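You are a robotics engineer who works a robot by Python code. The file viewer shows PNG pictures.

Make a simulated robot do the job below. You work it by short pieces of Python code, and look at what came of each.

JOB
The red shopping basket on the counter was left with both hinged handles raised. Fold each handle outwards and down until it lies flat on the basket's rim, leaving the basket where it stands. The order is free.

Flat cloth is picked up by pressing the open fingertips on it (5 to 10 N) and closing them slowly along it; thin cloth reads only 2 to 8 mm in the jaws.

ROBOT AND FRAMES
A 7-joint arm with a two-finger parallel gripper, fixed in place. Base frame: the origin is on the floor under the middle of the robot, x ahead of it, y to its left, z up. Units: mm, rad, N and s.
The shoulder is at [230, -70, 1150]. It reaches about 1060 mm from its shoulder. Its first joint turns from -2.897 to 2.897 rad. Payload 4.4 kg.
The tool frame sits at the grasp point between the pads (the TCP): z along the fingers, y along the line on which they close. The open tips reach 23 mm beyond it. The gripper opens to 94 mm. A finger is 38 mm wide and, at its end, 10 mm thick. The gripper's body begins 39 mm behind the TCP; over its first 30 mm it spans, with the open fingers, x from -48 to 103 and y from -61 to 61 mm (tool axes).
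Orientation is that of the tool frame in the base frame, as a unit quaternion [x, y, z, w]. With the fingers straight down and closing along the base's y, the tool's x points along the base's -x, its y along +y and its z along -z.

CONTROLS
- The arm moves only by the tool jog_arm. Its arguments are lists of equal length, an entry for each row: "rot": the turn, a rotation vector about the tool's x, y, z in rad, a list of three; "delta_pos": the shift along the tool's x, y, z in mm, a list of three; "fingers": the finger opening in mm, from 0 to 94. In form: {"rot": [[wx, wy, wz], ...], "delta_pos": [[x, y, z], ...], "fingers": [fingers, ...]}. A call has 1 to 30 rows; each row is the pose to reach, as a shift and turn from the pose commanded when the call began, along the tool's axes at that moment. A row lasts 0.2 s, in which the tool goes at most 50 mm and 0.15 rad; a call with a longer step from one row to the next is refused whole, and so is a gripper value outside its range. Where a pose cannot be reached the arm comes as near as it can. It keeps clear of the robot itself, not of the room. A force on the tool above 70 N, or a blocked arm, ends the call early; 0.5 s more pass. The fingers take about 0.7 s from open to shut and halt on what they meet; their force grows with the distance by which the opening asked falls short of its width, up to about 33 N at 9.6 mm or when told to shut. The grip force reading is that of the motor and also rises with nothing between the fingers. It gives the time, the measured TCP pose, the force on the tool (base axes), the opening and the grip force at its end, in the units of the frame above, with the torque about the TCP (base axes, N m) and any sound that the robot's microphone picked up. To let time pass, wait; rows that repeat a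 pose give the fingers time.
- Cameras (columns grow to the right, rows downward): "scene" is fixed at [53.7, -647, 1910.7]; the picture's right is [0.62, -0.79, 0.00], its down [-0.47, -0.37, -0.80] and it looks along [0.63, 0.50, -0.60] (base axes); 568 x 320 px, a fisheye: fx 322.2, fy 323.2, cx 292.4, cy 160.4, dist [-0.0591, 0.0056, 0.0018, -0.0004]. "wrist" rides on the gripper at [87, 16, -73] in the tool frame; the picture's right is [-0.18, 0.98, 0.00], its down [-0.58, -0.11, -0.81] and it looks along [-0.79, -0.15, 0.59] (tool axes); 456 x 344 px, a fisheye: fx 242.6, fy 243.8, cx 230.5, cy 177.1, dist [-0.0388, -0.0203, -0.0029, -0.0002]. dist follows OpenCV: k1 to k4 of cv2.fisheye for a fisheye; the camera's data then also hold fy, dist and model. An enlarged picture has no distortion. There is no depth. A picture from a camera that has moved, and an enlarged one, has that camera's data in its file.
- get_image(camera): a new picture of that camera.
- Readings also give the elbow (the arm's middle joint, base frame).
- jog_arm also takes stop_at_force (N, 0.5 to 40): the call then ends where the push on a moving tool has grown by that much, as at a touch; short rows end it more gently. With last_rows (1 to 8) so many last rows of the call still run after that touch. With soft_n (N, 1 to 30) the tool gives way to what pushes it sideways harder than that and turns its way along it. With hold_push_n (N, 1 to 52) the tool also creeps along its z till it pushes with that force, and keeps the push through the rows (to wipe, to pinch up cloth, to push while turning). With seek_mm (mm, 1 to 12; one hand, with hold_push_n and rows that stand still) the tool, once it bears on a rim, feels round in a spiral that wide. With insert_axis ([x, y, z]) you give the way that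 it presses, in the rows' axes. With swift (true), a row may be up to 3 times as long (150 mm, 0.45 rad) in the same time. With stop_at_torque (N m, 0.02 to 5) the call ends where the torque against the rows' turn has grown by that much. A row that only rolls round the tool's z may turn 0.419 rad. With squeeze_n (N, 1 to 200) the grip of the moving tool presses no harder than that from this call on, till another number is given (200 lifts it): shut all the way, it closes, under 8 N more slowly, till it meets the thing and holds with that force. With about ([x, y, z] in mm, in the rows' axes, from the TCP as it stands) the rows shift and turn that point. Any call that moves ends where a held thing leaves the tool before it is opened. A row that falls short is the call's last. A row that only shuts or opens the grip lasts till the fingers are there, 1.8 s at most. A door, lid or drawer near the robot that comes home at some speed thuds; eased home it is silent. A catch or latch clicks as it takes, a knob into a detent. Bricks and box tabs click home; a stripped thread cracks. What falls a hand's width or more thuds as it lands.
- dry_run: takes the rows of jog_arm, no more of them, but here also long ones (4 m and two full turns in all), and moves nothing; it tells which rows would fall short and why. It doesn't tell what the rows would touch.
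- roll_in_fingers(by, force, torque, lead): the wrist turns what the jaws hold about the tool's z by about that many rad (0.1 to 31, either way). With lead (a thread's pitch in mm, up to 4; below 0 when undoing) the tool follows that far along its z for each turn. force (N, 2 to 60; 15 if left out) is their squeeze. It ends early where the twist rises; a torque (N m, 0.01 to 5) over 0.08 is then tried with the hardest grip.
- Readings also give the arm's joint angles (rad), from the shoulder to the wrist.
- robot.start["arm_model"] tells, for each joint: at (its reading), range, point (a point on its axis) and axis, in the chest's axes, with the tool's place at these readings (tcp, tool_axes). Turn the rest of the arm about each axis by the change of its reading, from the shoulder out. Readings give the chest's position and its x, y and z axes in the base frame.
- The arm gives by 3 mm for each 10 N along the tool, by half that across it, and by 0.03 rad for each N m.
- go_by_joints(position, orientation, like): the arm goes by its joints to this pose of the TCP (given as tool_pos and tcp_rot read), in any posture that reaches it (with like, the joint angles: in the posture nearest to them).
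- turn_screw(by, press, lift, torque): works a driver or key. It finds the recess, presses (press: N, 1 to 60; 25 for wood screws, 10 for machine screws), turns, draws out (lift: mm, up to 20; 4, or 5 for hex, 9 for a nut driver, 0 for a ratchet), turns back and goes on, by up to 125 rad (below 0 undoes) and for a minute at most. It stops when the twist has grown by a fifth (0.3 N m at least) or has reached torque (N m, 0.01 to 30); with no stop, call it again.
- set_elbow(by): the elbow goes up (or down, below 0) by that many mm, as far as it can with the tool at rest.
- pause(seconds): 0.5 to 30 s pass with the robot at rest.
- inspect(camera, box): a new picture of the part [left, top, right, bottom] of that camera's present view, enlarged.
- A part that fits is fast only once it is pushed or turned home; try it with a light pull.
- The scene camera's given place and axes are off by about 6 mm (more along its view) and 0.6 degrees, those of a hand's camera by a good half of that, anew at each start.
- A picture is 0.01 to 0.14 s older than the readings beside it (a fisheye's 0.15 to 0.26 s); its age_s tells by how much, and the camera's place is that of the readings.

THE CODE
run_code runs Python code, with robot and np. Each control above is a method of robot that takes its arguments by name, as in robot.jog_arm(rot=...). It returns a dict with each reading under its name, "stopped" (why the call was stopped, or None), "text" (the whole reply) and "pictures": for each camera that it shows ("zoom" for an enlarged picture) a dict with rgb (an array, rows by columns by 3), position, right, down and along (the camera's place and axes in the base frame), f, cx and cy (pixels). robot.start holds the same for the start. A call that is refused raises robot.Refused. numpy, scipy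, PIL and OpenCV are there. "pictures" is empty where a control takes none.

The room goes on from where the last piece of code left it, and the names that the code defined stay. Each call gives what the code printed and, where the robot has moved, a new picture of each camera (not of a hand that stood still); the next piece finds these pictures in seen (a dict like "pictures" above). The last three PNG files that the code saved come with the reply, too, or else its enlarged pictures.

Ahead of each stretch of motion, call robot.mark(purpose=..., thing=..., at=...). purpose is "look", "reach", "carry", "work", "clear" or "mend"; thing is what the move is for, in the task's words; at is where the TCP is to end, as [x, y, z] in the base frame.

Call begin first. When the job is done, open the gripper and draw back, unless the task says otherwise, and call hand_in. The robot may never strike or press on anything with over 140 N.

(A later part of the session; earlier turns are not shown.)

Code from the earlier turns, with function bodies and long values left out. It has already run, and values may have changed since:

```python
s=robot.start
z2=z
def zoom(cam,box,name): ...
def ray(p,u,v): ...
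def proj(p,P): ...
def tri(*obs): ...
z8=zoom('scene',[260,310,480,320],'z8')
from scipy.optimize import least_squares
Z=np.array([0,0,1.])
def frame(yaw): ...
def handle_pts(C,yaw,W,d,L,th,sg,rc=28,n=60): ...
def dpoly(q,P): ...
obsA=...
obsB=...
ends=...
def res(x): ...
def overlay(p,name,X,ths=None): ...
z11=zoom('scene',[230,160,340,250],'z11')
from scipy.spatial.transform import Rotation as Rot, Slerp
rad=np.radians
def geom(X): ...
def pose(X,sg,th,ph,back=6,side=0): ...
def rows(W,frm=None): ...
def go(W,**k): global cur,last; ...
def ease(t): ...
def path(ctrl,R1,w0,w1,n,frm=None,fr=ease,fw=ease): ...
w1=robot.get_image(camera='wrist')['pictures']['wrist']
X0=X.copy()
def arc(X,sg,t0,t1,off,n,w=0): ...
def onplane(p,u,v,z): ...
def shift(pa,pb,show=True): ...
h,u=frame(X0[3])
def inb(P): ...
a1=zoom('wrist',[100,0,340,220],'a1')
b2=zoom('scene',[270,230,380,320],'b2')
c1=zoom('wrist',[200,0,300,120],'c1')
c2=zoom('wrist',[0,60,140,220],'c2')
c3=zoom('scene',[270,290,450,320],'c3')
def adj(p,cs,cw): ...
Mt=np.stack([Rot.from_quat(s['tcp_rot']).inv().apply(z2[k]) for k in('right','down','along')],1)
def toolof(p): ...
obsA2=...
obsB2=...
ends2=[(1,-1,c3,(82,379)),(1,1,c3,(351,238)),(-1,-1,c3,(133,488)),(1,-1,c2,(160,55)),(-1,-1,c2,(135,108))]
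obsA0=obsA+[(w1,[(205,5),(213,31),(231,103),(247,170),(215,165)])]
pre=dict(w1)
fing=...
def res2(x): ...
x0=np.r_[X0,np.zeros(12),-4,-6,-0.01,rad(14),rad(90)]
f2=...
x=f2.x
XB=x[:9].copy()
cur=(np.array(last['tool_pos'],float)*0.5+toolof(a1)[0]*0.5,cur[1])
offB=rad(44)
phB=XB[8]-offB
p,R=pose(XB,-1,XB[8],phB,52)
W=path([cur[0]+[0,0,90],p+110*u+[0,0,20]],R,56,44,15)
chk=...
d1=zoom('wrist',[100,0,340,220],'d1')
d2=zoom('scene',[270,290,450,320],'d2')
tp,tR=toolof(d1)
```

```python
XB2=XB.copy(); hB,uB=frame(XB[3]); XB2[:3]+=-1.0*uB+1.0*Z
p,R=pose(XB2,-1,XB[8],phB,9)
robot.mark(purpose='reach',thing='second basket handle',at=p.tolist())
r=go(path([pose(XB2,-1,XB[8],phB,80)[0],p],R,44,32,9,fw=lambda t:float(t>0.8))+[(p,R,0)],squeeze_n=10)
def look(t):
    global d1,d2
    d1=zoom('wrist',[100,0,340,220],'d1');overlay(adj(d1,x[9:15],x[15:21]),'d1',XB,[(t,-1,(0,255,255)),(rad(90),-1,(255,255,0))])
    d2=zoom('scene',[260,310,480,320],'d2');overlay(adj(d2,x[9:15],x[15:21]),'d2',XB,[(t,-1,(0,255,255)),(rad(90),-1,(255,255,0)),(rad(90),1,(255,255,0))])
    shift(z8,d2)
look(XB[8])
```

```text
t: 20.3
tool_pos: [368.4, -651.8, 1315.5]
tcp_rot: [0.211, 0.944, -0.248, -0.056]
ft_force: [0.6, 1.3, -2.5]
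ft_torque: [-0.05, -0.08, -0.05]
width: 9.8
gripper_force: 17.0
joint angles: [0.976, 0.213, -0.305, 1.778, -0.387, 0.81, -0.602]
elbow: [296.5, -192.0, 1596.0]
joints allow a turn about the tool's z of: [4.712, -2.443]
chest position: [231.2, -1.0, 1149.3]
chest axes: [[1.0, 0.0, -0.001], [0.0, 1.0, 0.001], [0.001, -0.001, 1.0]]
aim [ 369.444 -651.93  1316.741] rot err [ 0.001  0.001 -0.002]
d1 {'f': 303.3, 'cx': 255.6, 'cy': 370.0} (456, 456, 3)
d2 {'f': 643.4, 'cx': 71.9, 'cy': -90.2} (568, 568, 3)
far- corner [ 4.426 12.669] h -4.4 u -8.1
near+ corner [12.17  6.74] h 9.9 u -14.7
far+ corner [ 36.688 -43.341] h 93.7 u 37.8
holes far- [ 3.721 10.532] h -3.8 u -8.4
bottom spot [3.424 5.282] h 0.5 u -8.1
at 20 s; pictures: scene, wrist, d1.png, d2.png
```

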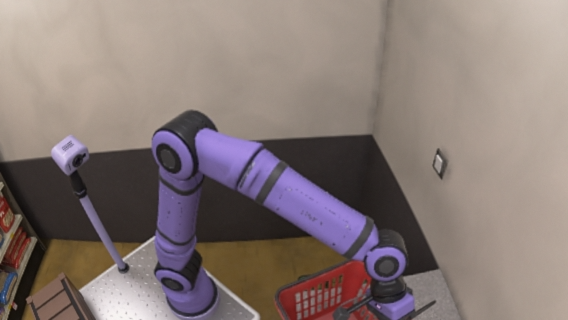

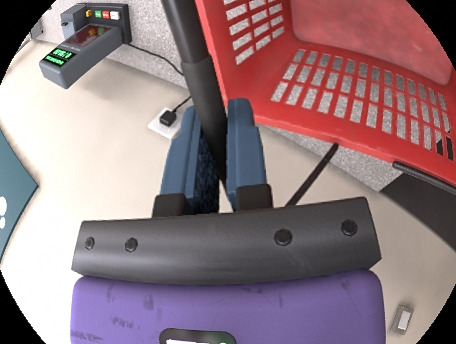

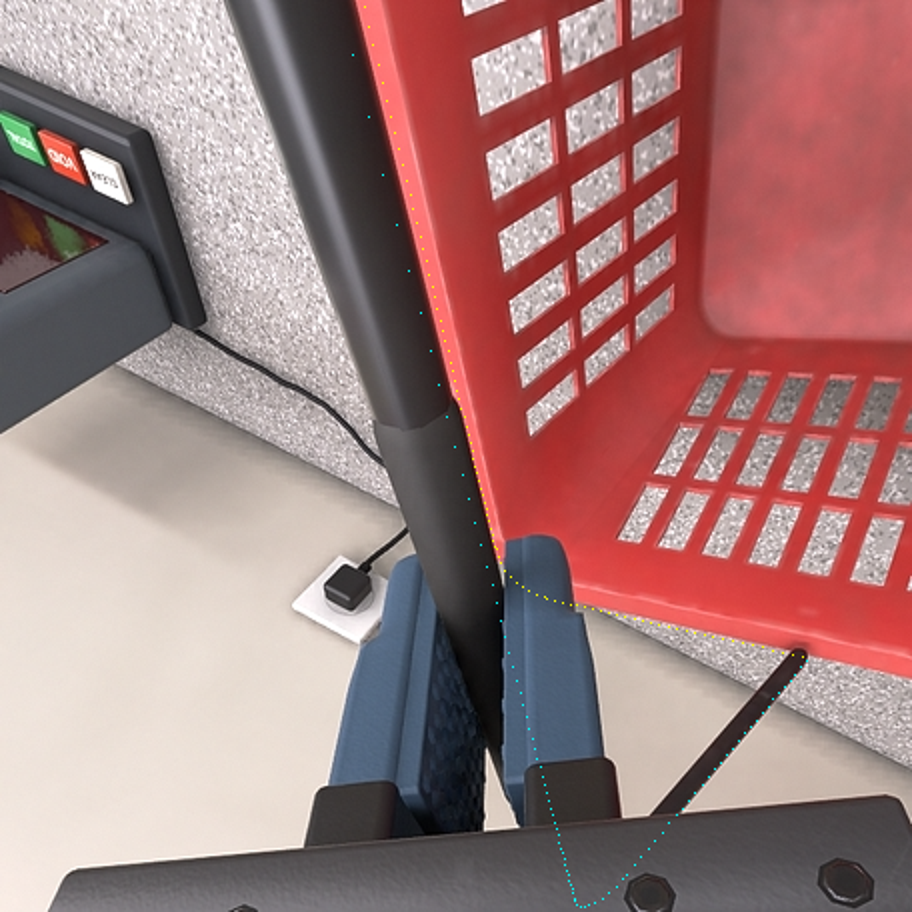

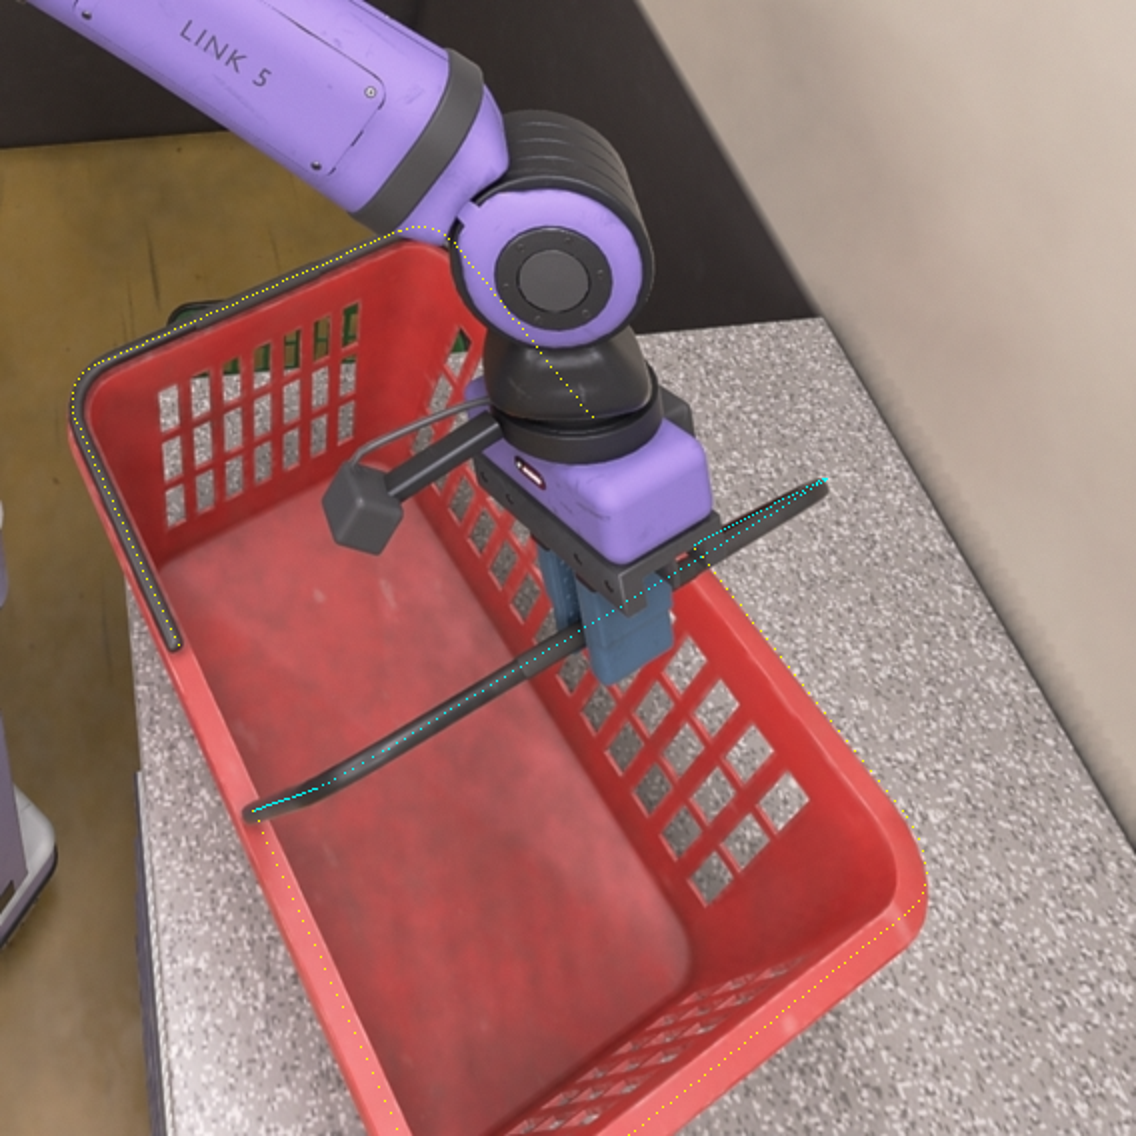

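```python
def barang(p,ul,ur,v):
    pa=adj(p,x[9:15],x[15:21]);tp,tR=toolof(p);o=tR.inv().apply(pa['position']-tp)
    a=[np.arctan2(*tR.inv().apply(ray(pa,q,v)[1])[1:]) for q in(ul,ur)]
    return o,np.mean(a),abs(a[1]-a[0])
for D in(9.5,10,10.5):
  for n,p_,ul,ur,v in[('A held',d1,243/2,352/2,0),('B held',d1,228/2,357/2,0),('A flat',c1,104,178,0)]:
    o,a,w=barang(p_,ul,ur,v);dist=D/2/np.sin(w/2);b=np.array([0,o[1]+dist*np.sin(a),o[2]+dist*np.cos(a)])
    tp,tR=toolof(p_);P=tp+tR.apply(b)
    print(D,n,b,'u,z',(P-XB[:3])@uB,P[2])
for zA in(10,14,18):
    pts=[]
    for tp,q,sl in[([427.5,-515.2,1321.9],[0.213,0.946,0.237,0.054],0),([464.6,-435.3,1277.3],[0.218,0.974,-0.057,-0.011],6.4),([488.3,-387.7,1192.3],[0.207,0.915,-0.338,-0.076],6.9)]:
        P=np.array(tp)+Rot.from_quat(q).apply([0,0,zA]);pts.append([(P-XB[:3])@uB+sl-6.9,P[2]])
    pts=np.array(pts);g=least_squares(lambda c:np.linalg.norm(pts-c[:2],axis=1)-c[2],[40,1146,167]);print(zA,g.x)
```

```text
9.5 A held [ 0.    -1.712 15.66 ] u,z -90.90045410846697 1303.5422398150922
9.5 B held [0.    0.831 2.268] u,z -82.05276806519414 1313.9111985562758
9.5 A flat [ 0.    12.858 40.125] u,z 212.21235810538045 1145.3445215962288
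10 A held [ 0.    -2.705 20.25 ] u,z -94.0391629962409 1300.0487759753992
10 B held [ 0.    -0.029  6.153] u,z -84.72580926648001 1310.9634693871715
10 A flat [ 0.    12.631 46.003] u,z 208.1935426427386 1141.049504051335
10.5 A held [ 0.    -3.699 24.84 ] u,z -97.17787188401482 1296.555312135706
10.5 B held [ 0.    -0.889 10.039] u,z -87.39885046776587 1308.0157402180669
10.5 A flat [ 0.    12.404 51.881] u,z 204.17472718009677 1136.7544865064413
10 [  34.217 1141.028  175.126]
14 [  34.148 1141.178  171.898]
18 [  34.08  1141.337  168.702]
at 20 s; pictures: none, as the robot has not moved
```

```python
n=15;k=np.arange(1,n+1)/n;tB=rad(81)
W=[(*pose(XB2,-1,t,t-offB,9),0) for t in XB[8]+(tB-XB[8])*(0.6*ease(k)+0.4*k)]
robot.mark(purpose='work',thing='second basket handle',at=W[-1][0].tolist())
r=go(W)
look(tB)
```

```text
t: 23.8
tool_pos: [313.0, -772.8, 1178.8]
tcp_rot: [0.205, 0.925, 0.312, 0.069]
ft_force: [-0.7, 1.9, -0.4]
ft_torque: [0.09, -0.04, 0.04]
width: 9.7
gripper_force: 16.4
joint angles: [1.487, 0.902, -0.084, 0.974, 0.344, 1.857, -1.127]
elbow: [260.9, -461.9, 1406.4]
joints allow a turn about the tool's z of: [4.363, -2.618]
chest position: [231.4, -1.6, 1150.0]
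chest axes: [[1.0, 0.0, -0.0008], [0.0, 1.0, 0.0016], [0.0008, -0.0016, 1.0]]
aim [ 312.772 -772.81  1179.914] rot err [ 0.004 -0.002  0.002]
d1 {'f': 303.3, 'cx': 255.6, 'cy': 370.0} (456, 456, 3)
d2 {'f': 643.4, 'cx': 71.9, 'cy': -90.2} (568, 568, 3)
far- corner [11.722 -0.002] h 9.8 u -4.8
near+ corner [-3.813 25.636] h -17.3 u -27.9
far+ corner [ 4.18  11.621] h -6.0 u -17.8
holes far- [2.898 9.422] h -3.8 u -7.3
bottom spot [-66.941  49.199] h -116.6 u -12.2
at 24 s; pictures: scene, wrist, d1.png, d2.png
```

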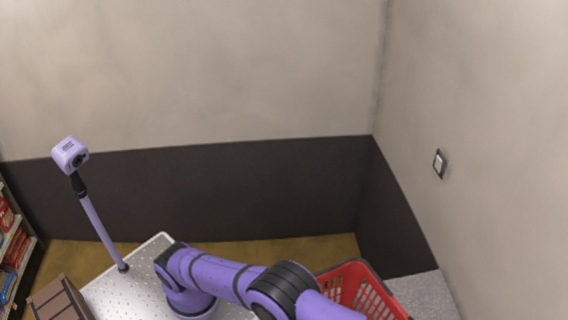

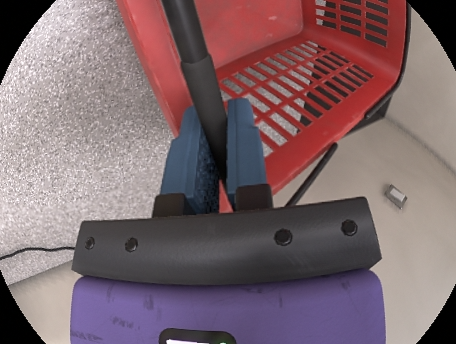

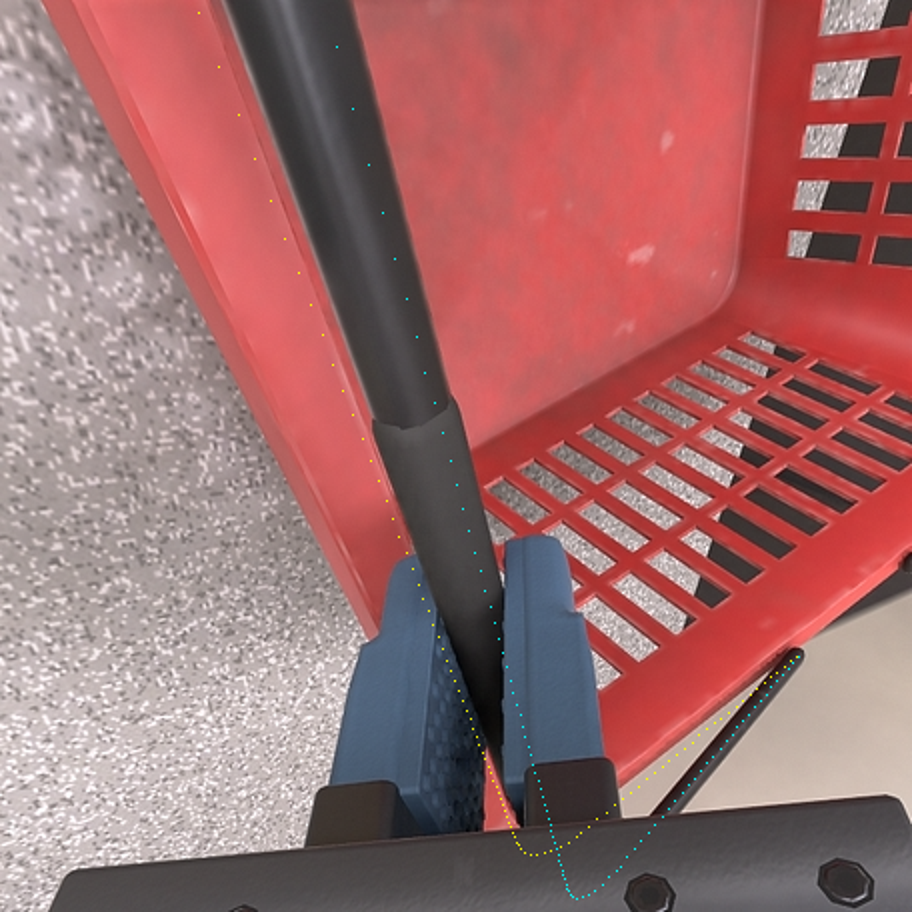

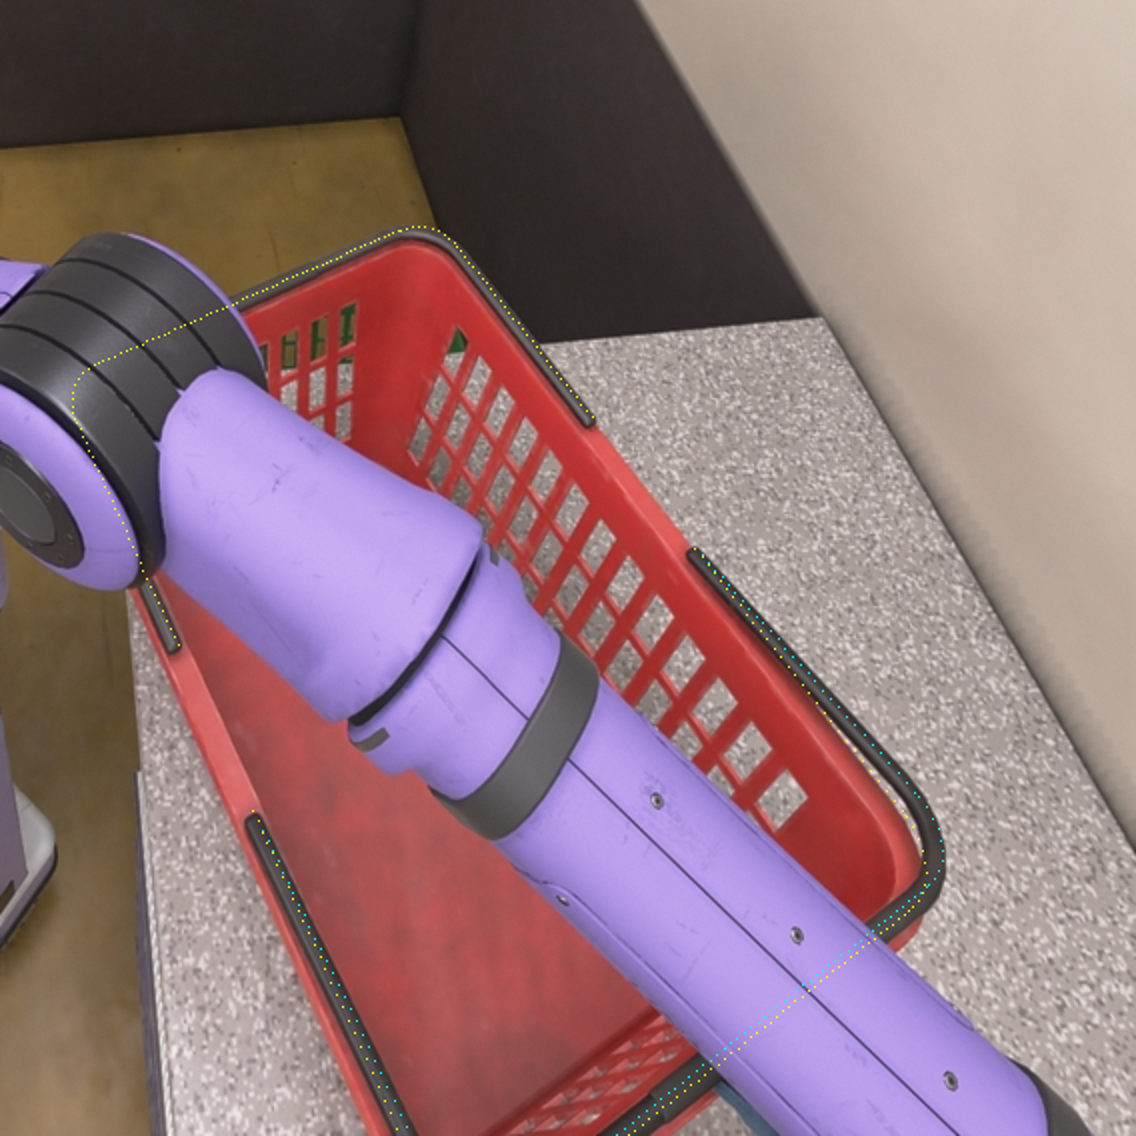

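```python
ph=tB-offB
W=[(*pose(XB2,-1,tB,ph,9,0),18)]+[(*pose(XB2,-1,tB,ph,b,sd),w) for b,sd,w in((13,1,26),(16,4,38),(18,9,48),(19,13,56))]
robot.mark(purpose='clear',thing='second basket handle',at=W[-1][0].tolist())
r=go(W)
look(rad(90))
c1=zoom('wrist',[120,0,260,140],'c1')
```

```text
t: 25.7
tool_pos: [305.7, -787.9, 1179.6]
tcp_rot: [0.205, 0.925, 0.311, 0.069]
ft_force: [-0.2, -0.4, 0.1]
ft_torque: [0.0, 0.01, -0.01]
width: 55.9
gripper_force: 0.1
joint angles: [1.499, 0.946, -0.084, 0.887, 0.346, 1.901, -1.122]
elbow: [258.0, -471.4, 1390.0]
joints allow a turn about the tool's z of: [4.189, -2.094]
chest position: [231.4, -1.6, 1150.0]
chest axes: [[1.0, 0.0, -0.0008], [0.0, 1.0, 0.0016], [0.0008, -0.0016, 1.0]]
aim [ 305.81  -787.659 1180.077] rot err [ 0.003 -0.001  0.002]
d1 {'f': 303.3, 'cx': 255.6, 'cy': 370.0} (456, 456, 3)
d2 {'f': 643.4, 'cx': 71.9, 'cy': -90.2} (568, 568, 3)
far- corner [ 4.542 10.537] h -2.9 u -7.1
near+ corner [ 2.673 52.791] h -23.4 u -61.0
far+ corner [ 4.149 11.553] h -6.0 u -17.7
holes far- [2.971 9.346] h -3.7 u -7.3
bottom spot [-55.817  74.144] h -117.3 u -44.3
c1 {'f': 500.6, 'cx': 355.8, 'cy': 533.2} (456, 456, 3)
at 26 s; pictures: scene, wrist, d1.png, d2.png, c1.png
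```

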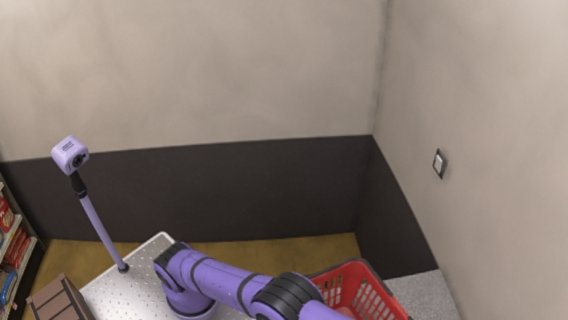

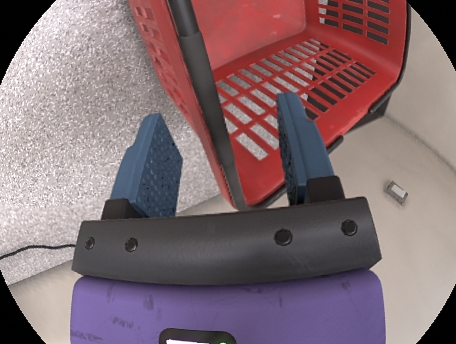

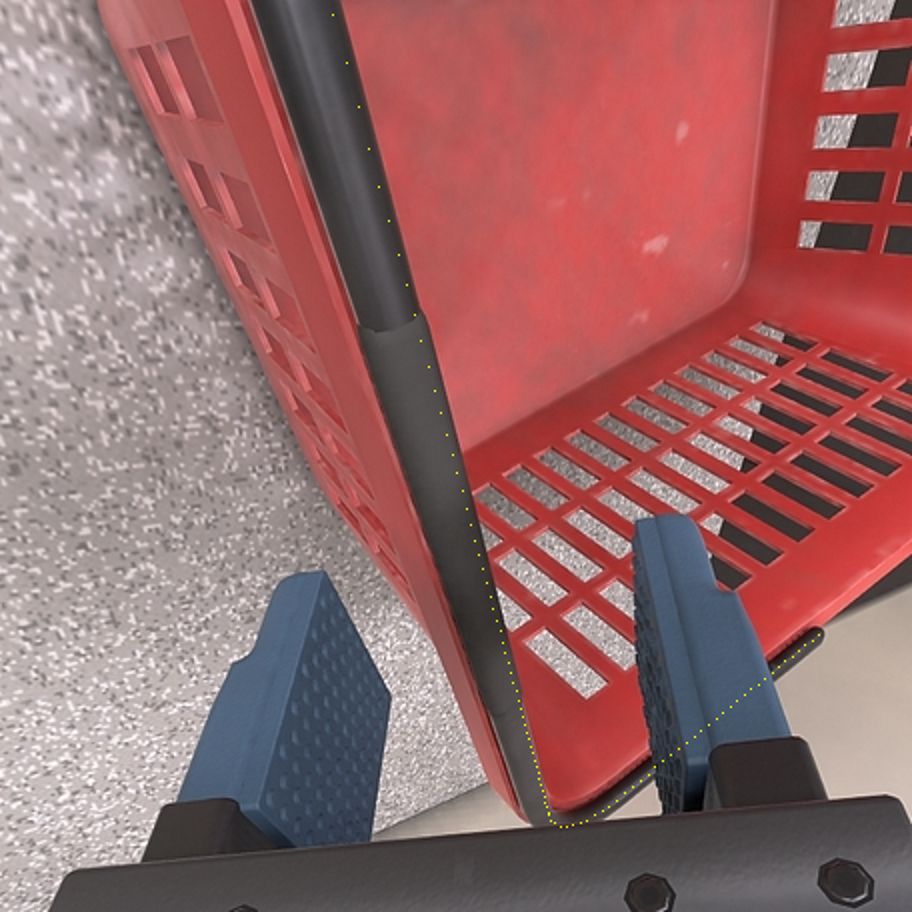

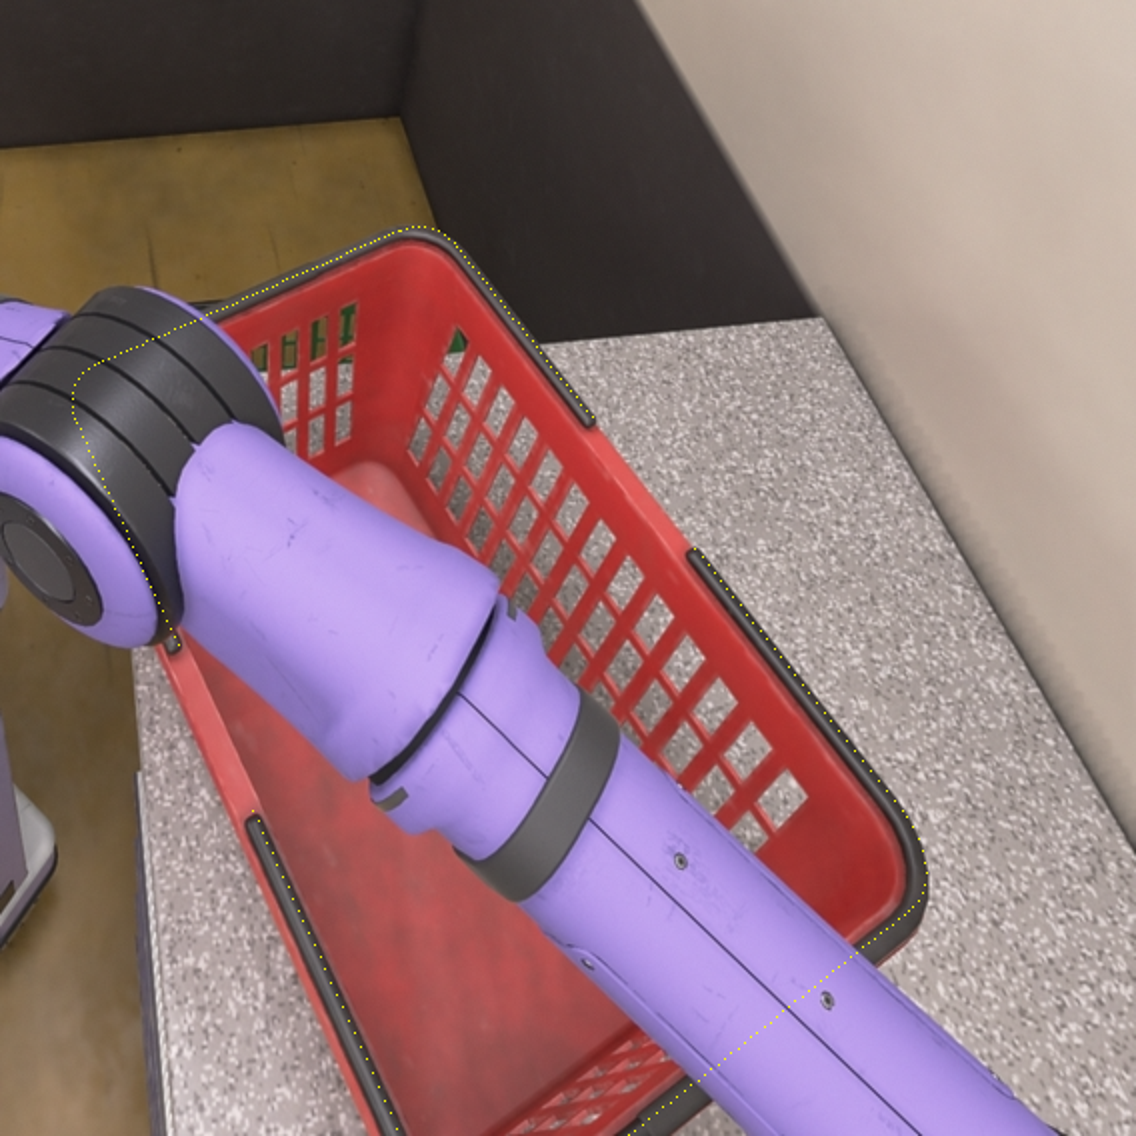

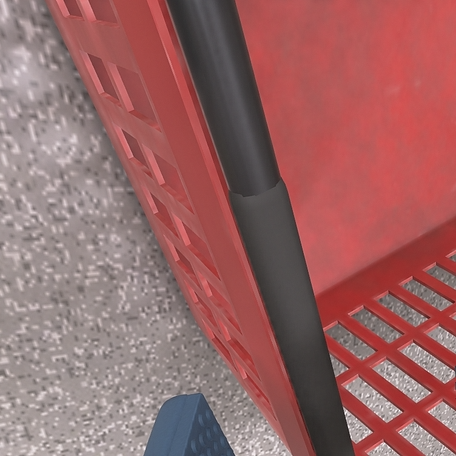

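```python
pe=cur[0]+150*uB+[0,0,200];Re=pose(XB2,-1,0,0)[1]
W=path([cur[0]+[0,0,80]+10*uB,pe],Re,56,94,11,fw=lambda t:ease(np.clip((t-0.25)/0.6,0,1)))
t=robot.dry_run(**rows(W))['text'];print(t)
if 'every row' in t:
    robot.mark(purpose='clear',thing='basket',at=pe.tolist())
    r=go(W)
    e1=zoom('scene',[260,310,480,320],'e1');shift(z8,e1)
    e2=zoom('wrist',[60,0,440,120],'e2')
    e3=zoom('wrist',[140,0,340,120],'e3')
```

```text
every row is in reach
t: 28.3
tool_pos: [368.1, -652.6, 1380.7]
tcp_rot: [0.218, 0.976, 0.004, 0.0]
ft_force: [-1.5, -0.1, -0.9]
ft_torque: [0.01, -0.03, 0.03]
width: 94.0
gripper_force: 0.0
joint angles: [1.204, 0.314, -0.182, 1.417, 0.059, 1.419, -0.946]
elbow: [290.1, -244.5, 1580.2]
joints allow a turn about the tool's z of: [4.712, -2.094]
chest position: [231.6, -1.6, 1149.6]
chest axes: [[1.0, 0.0, -0.0009], [0.0, 1.0, 0.0011], [0.0009, -0.0011, 1.0]]
aim [ 369.484 -651.845 1380.077] rot err [ 0.008 -0.002 -0.001]
e1 {'f': 643.4, 'cx': 71.9, 'cy': -90.2} (568, 568, 3)
far- corner [ 4.406 10.511] h -3.0 u -7.1
near+ corner [10.793  7.64 ] h 7.9 u -15.0
far+ corner [ 4.344 11.641] h -5.8 u -17.9
holes far- [2.996 9.333] h -3.7 u -7.3
bottom spot [2.156 5.131] h -1.0 u -7.1
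e2 {'f': 129.6, 'cx': 177.7, 'cy': 277.9} (456, 456, 3)
e3 {'f': 386.4, 'cx': 200.8, 'cy': 479.1} (456, 456, 3)
at 28 s; pictures: scene, wrist, e1.png, e2.png, e3.png
```

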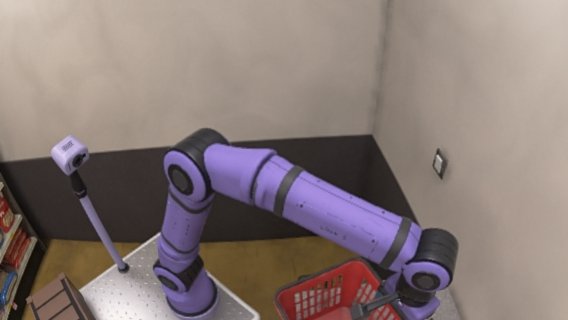

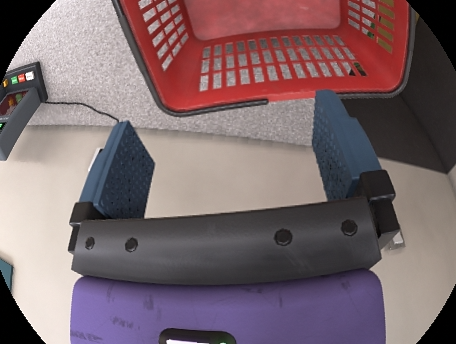

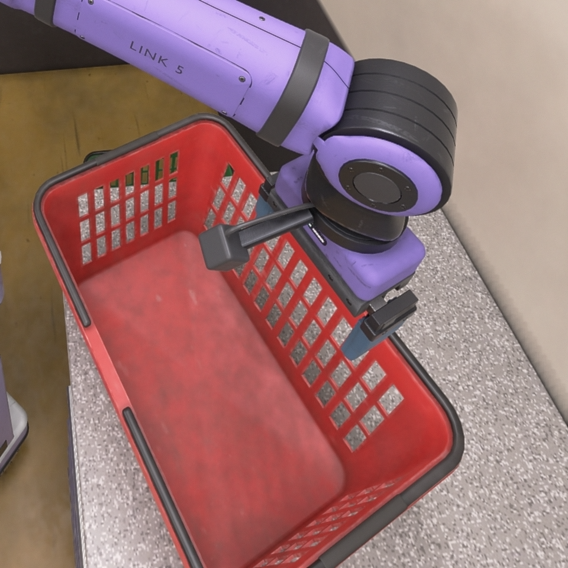

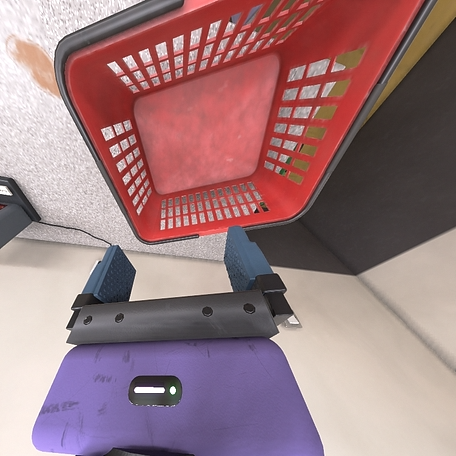

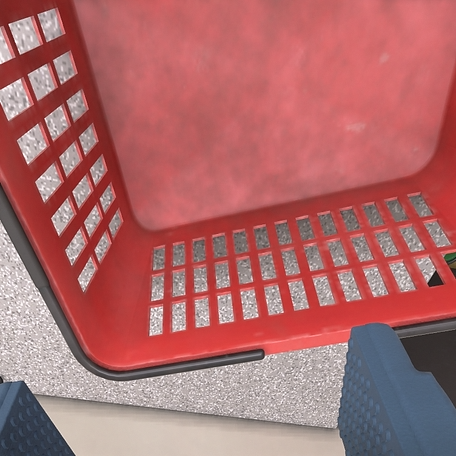

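Request:
hand_in()

```text
Handed in.
```

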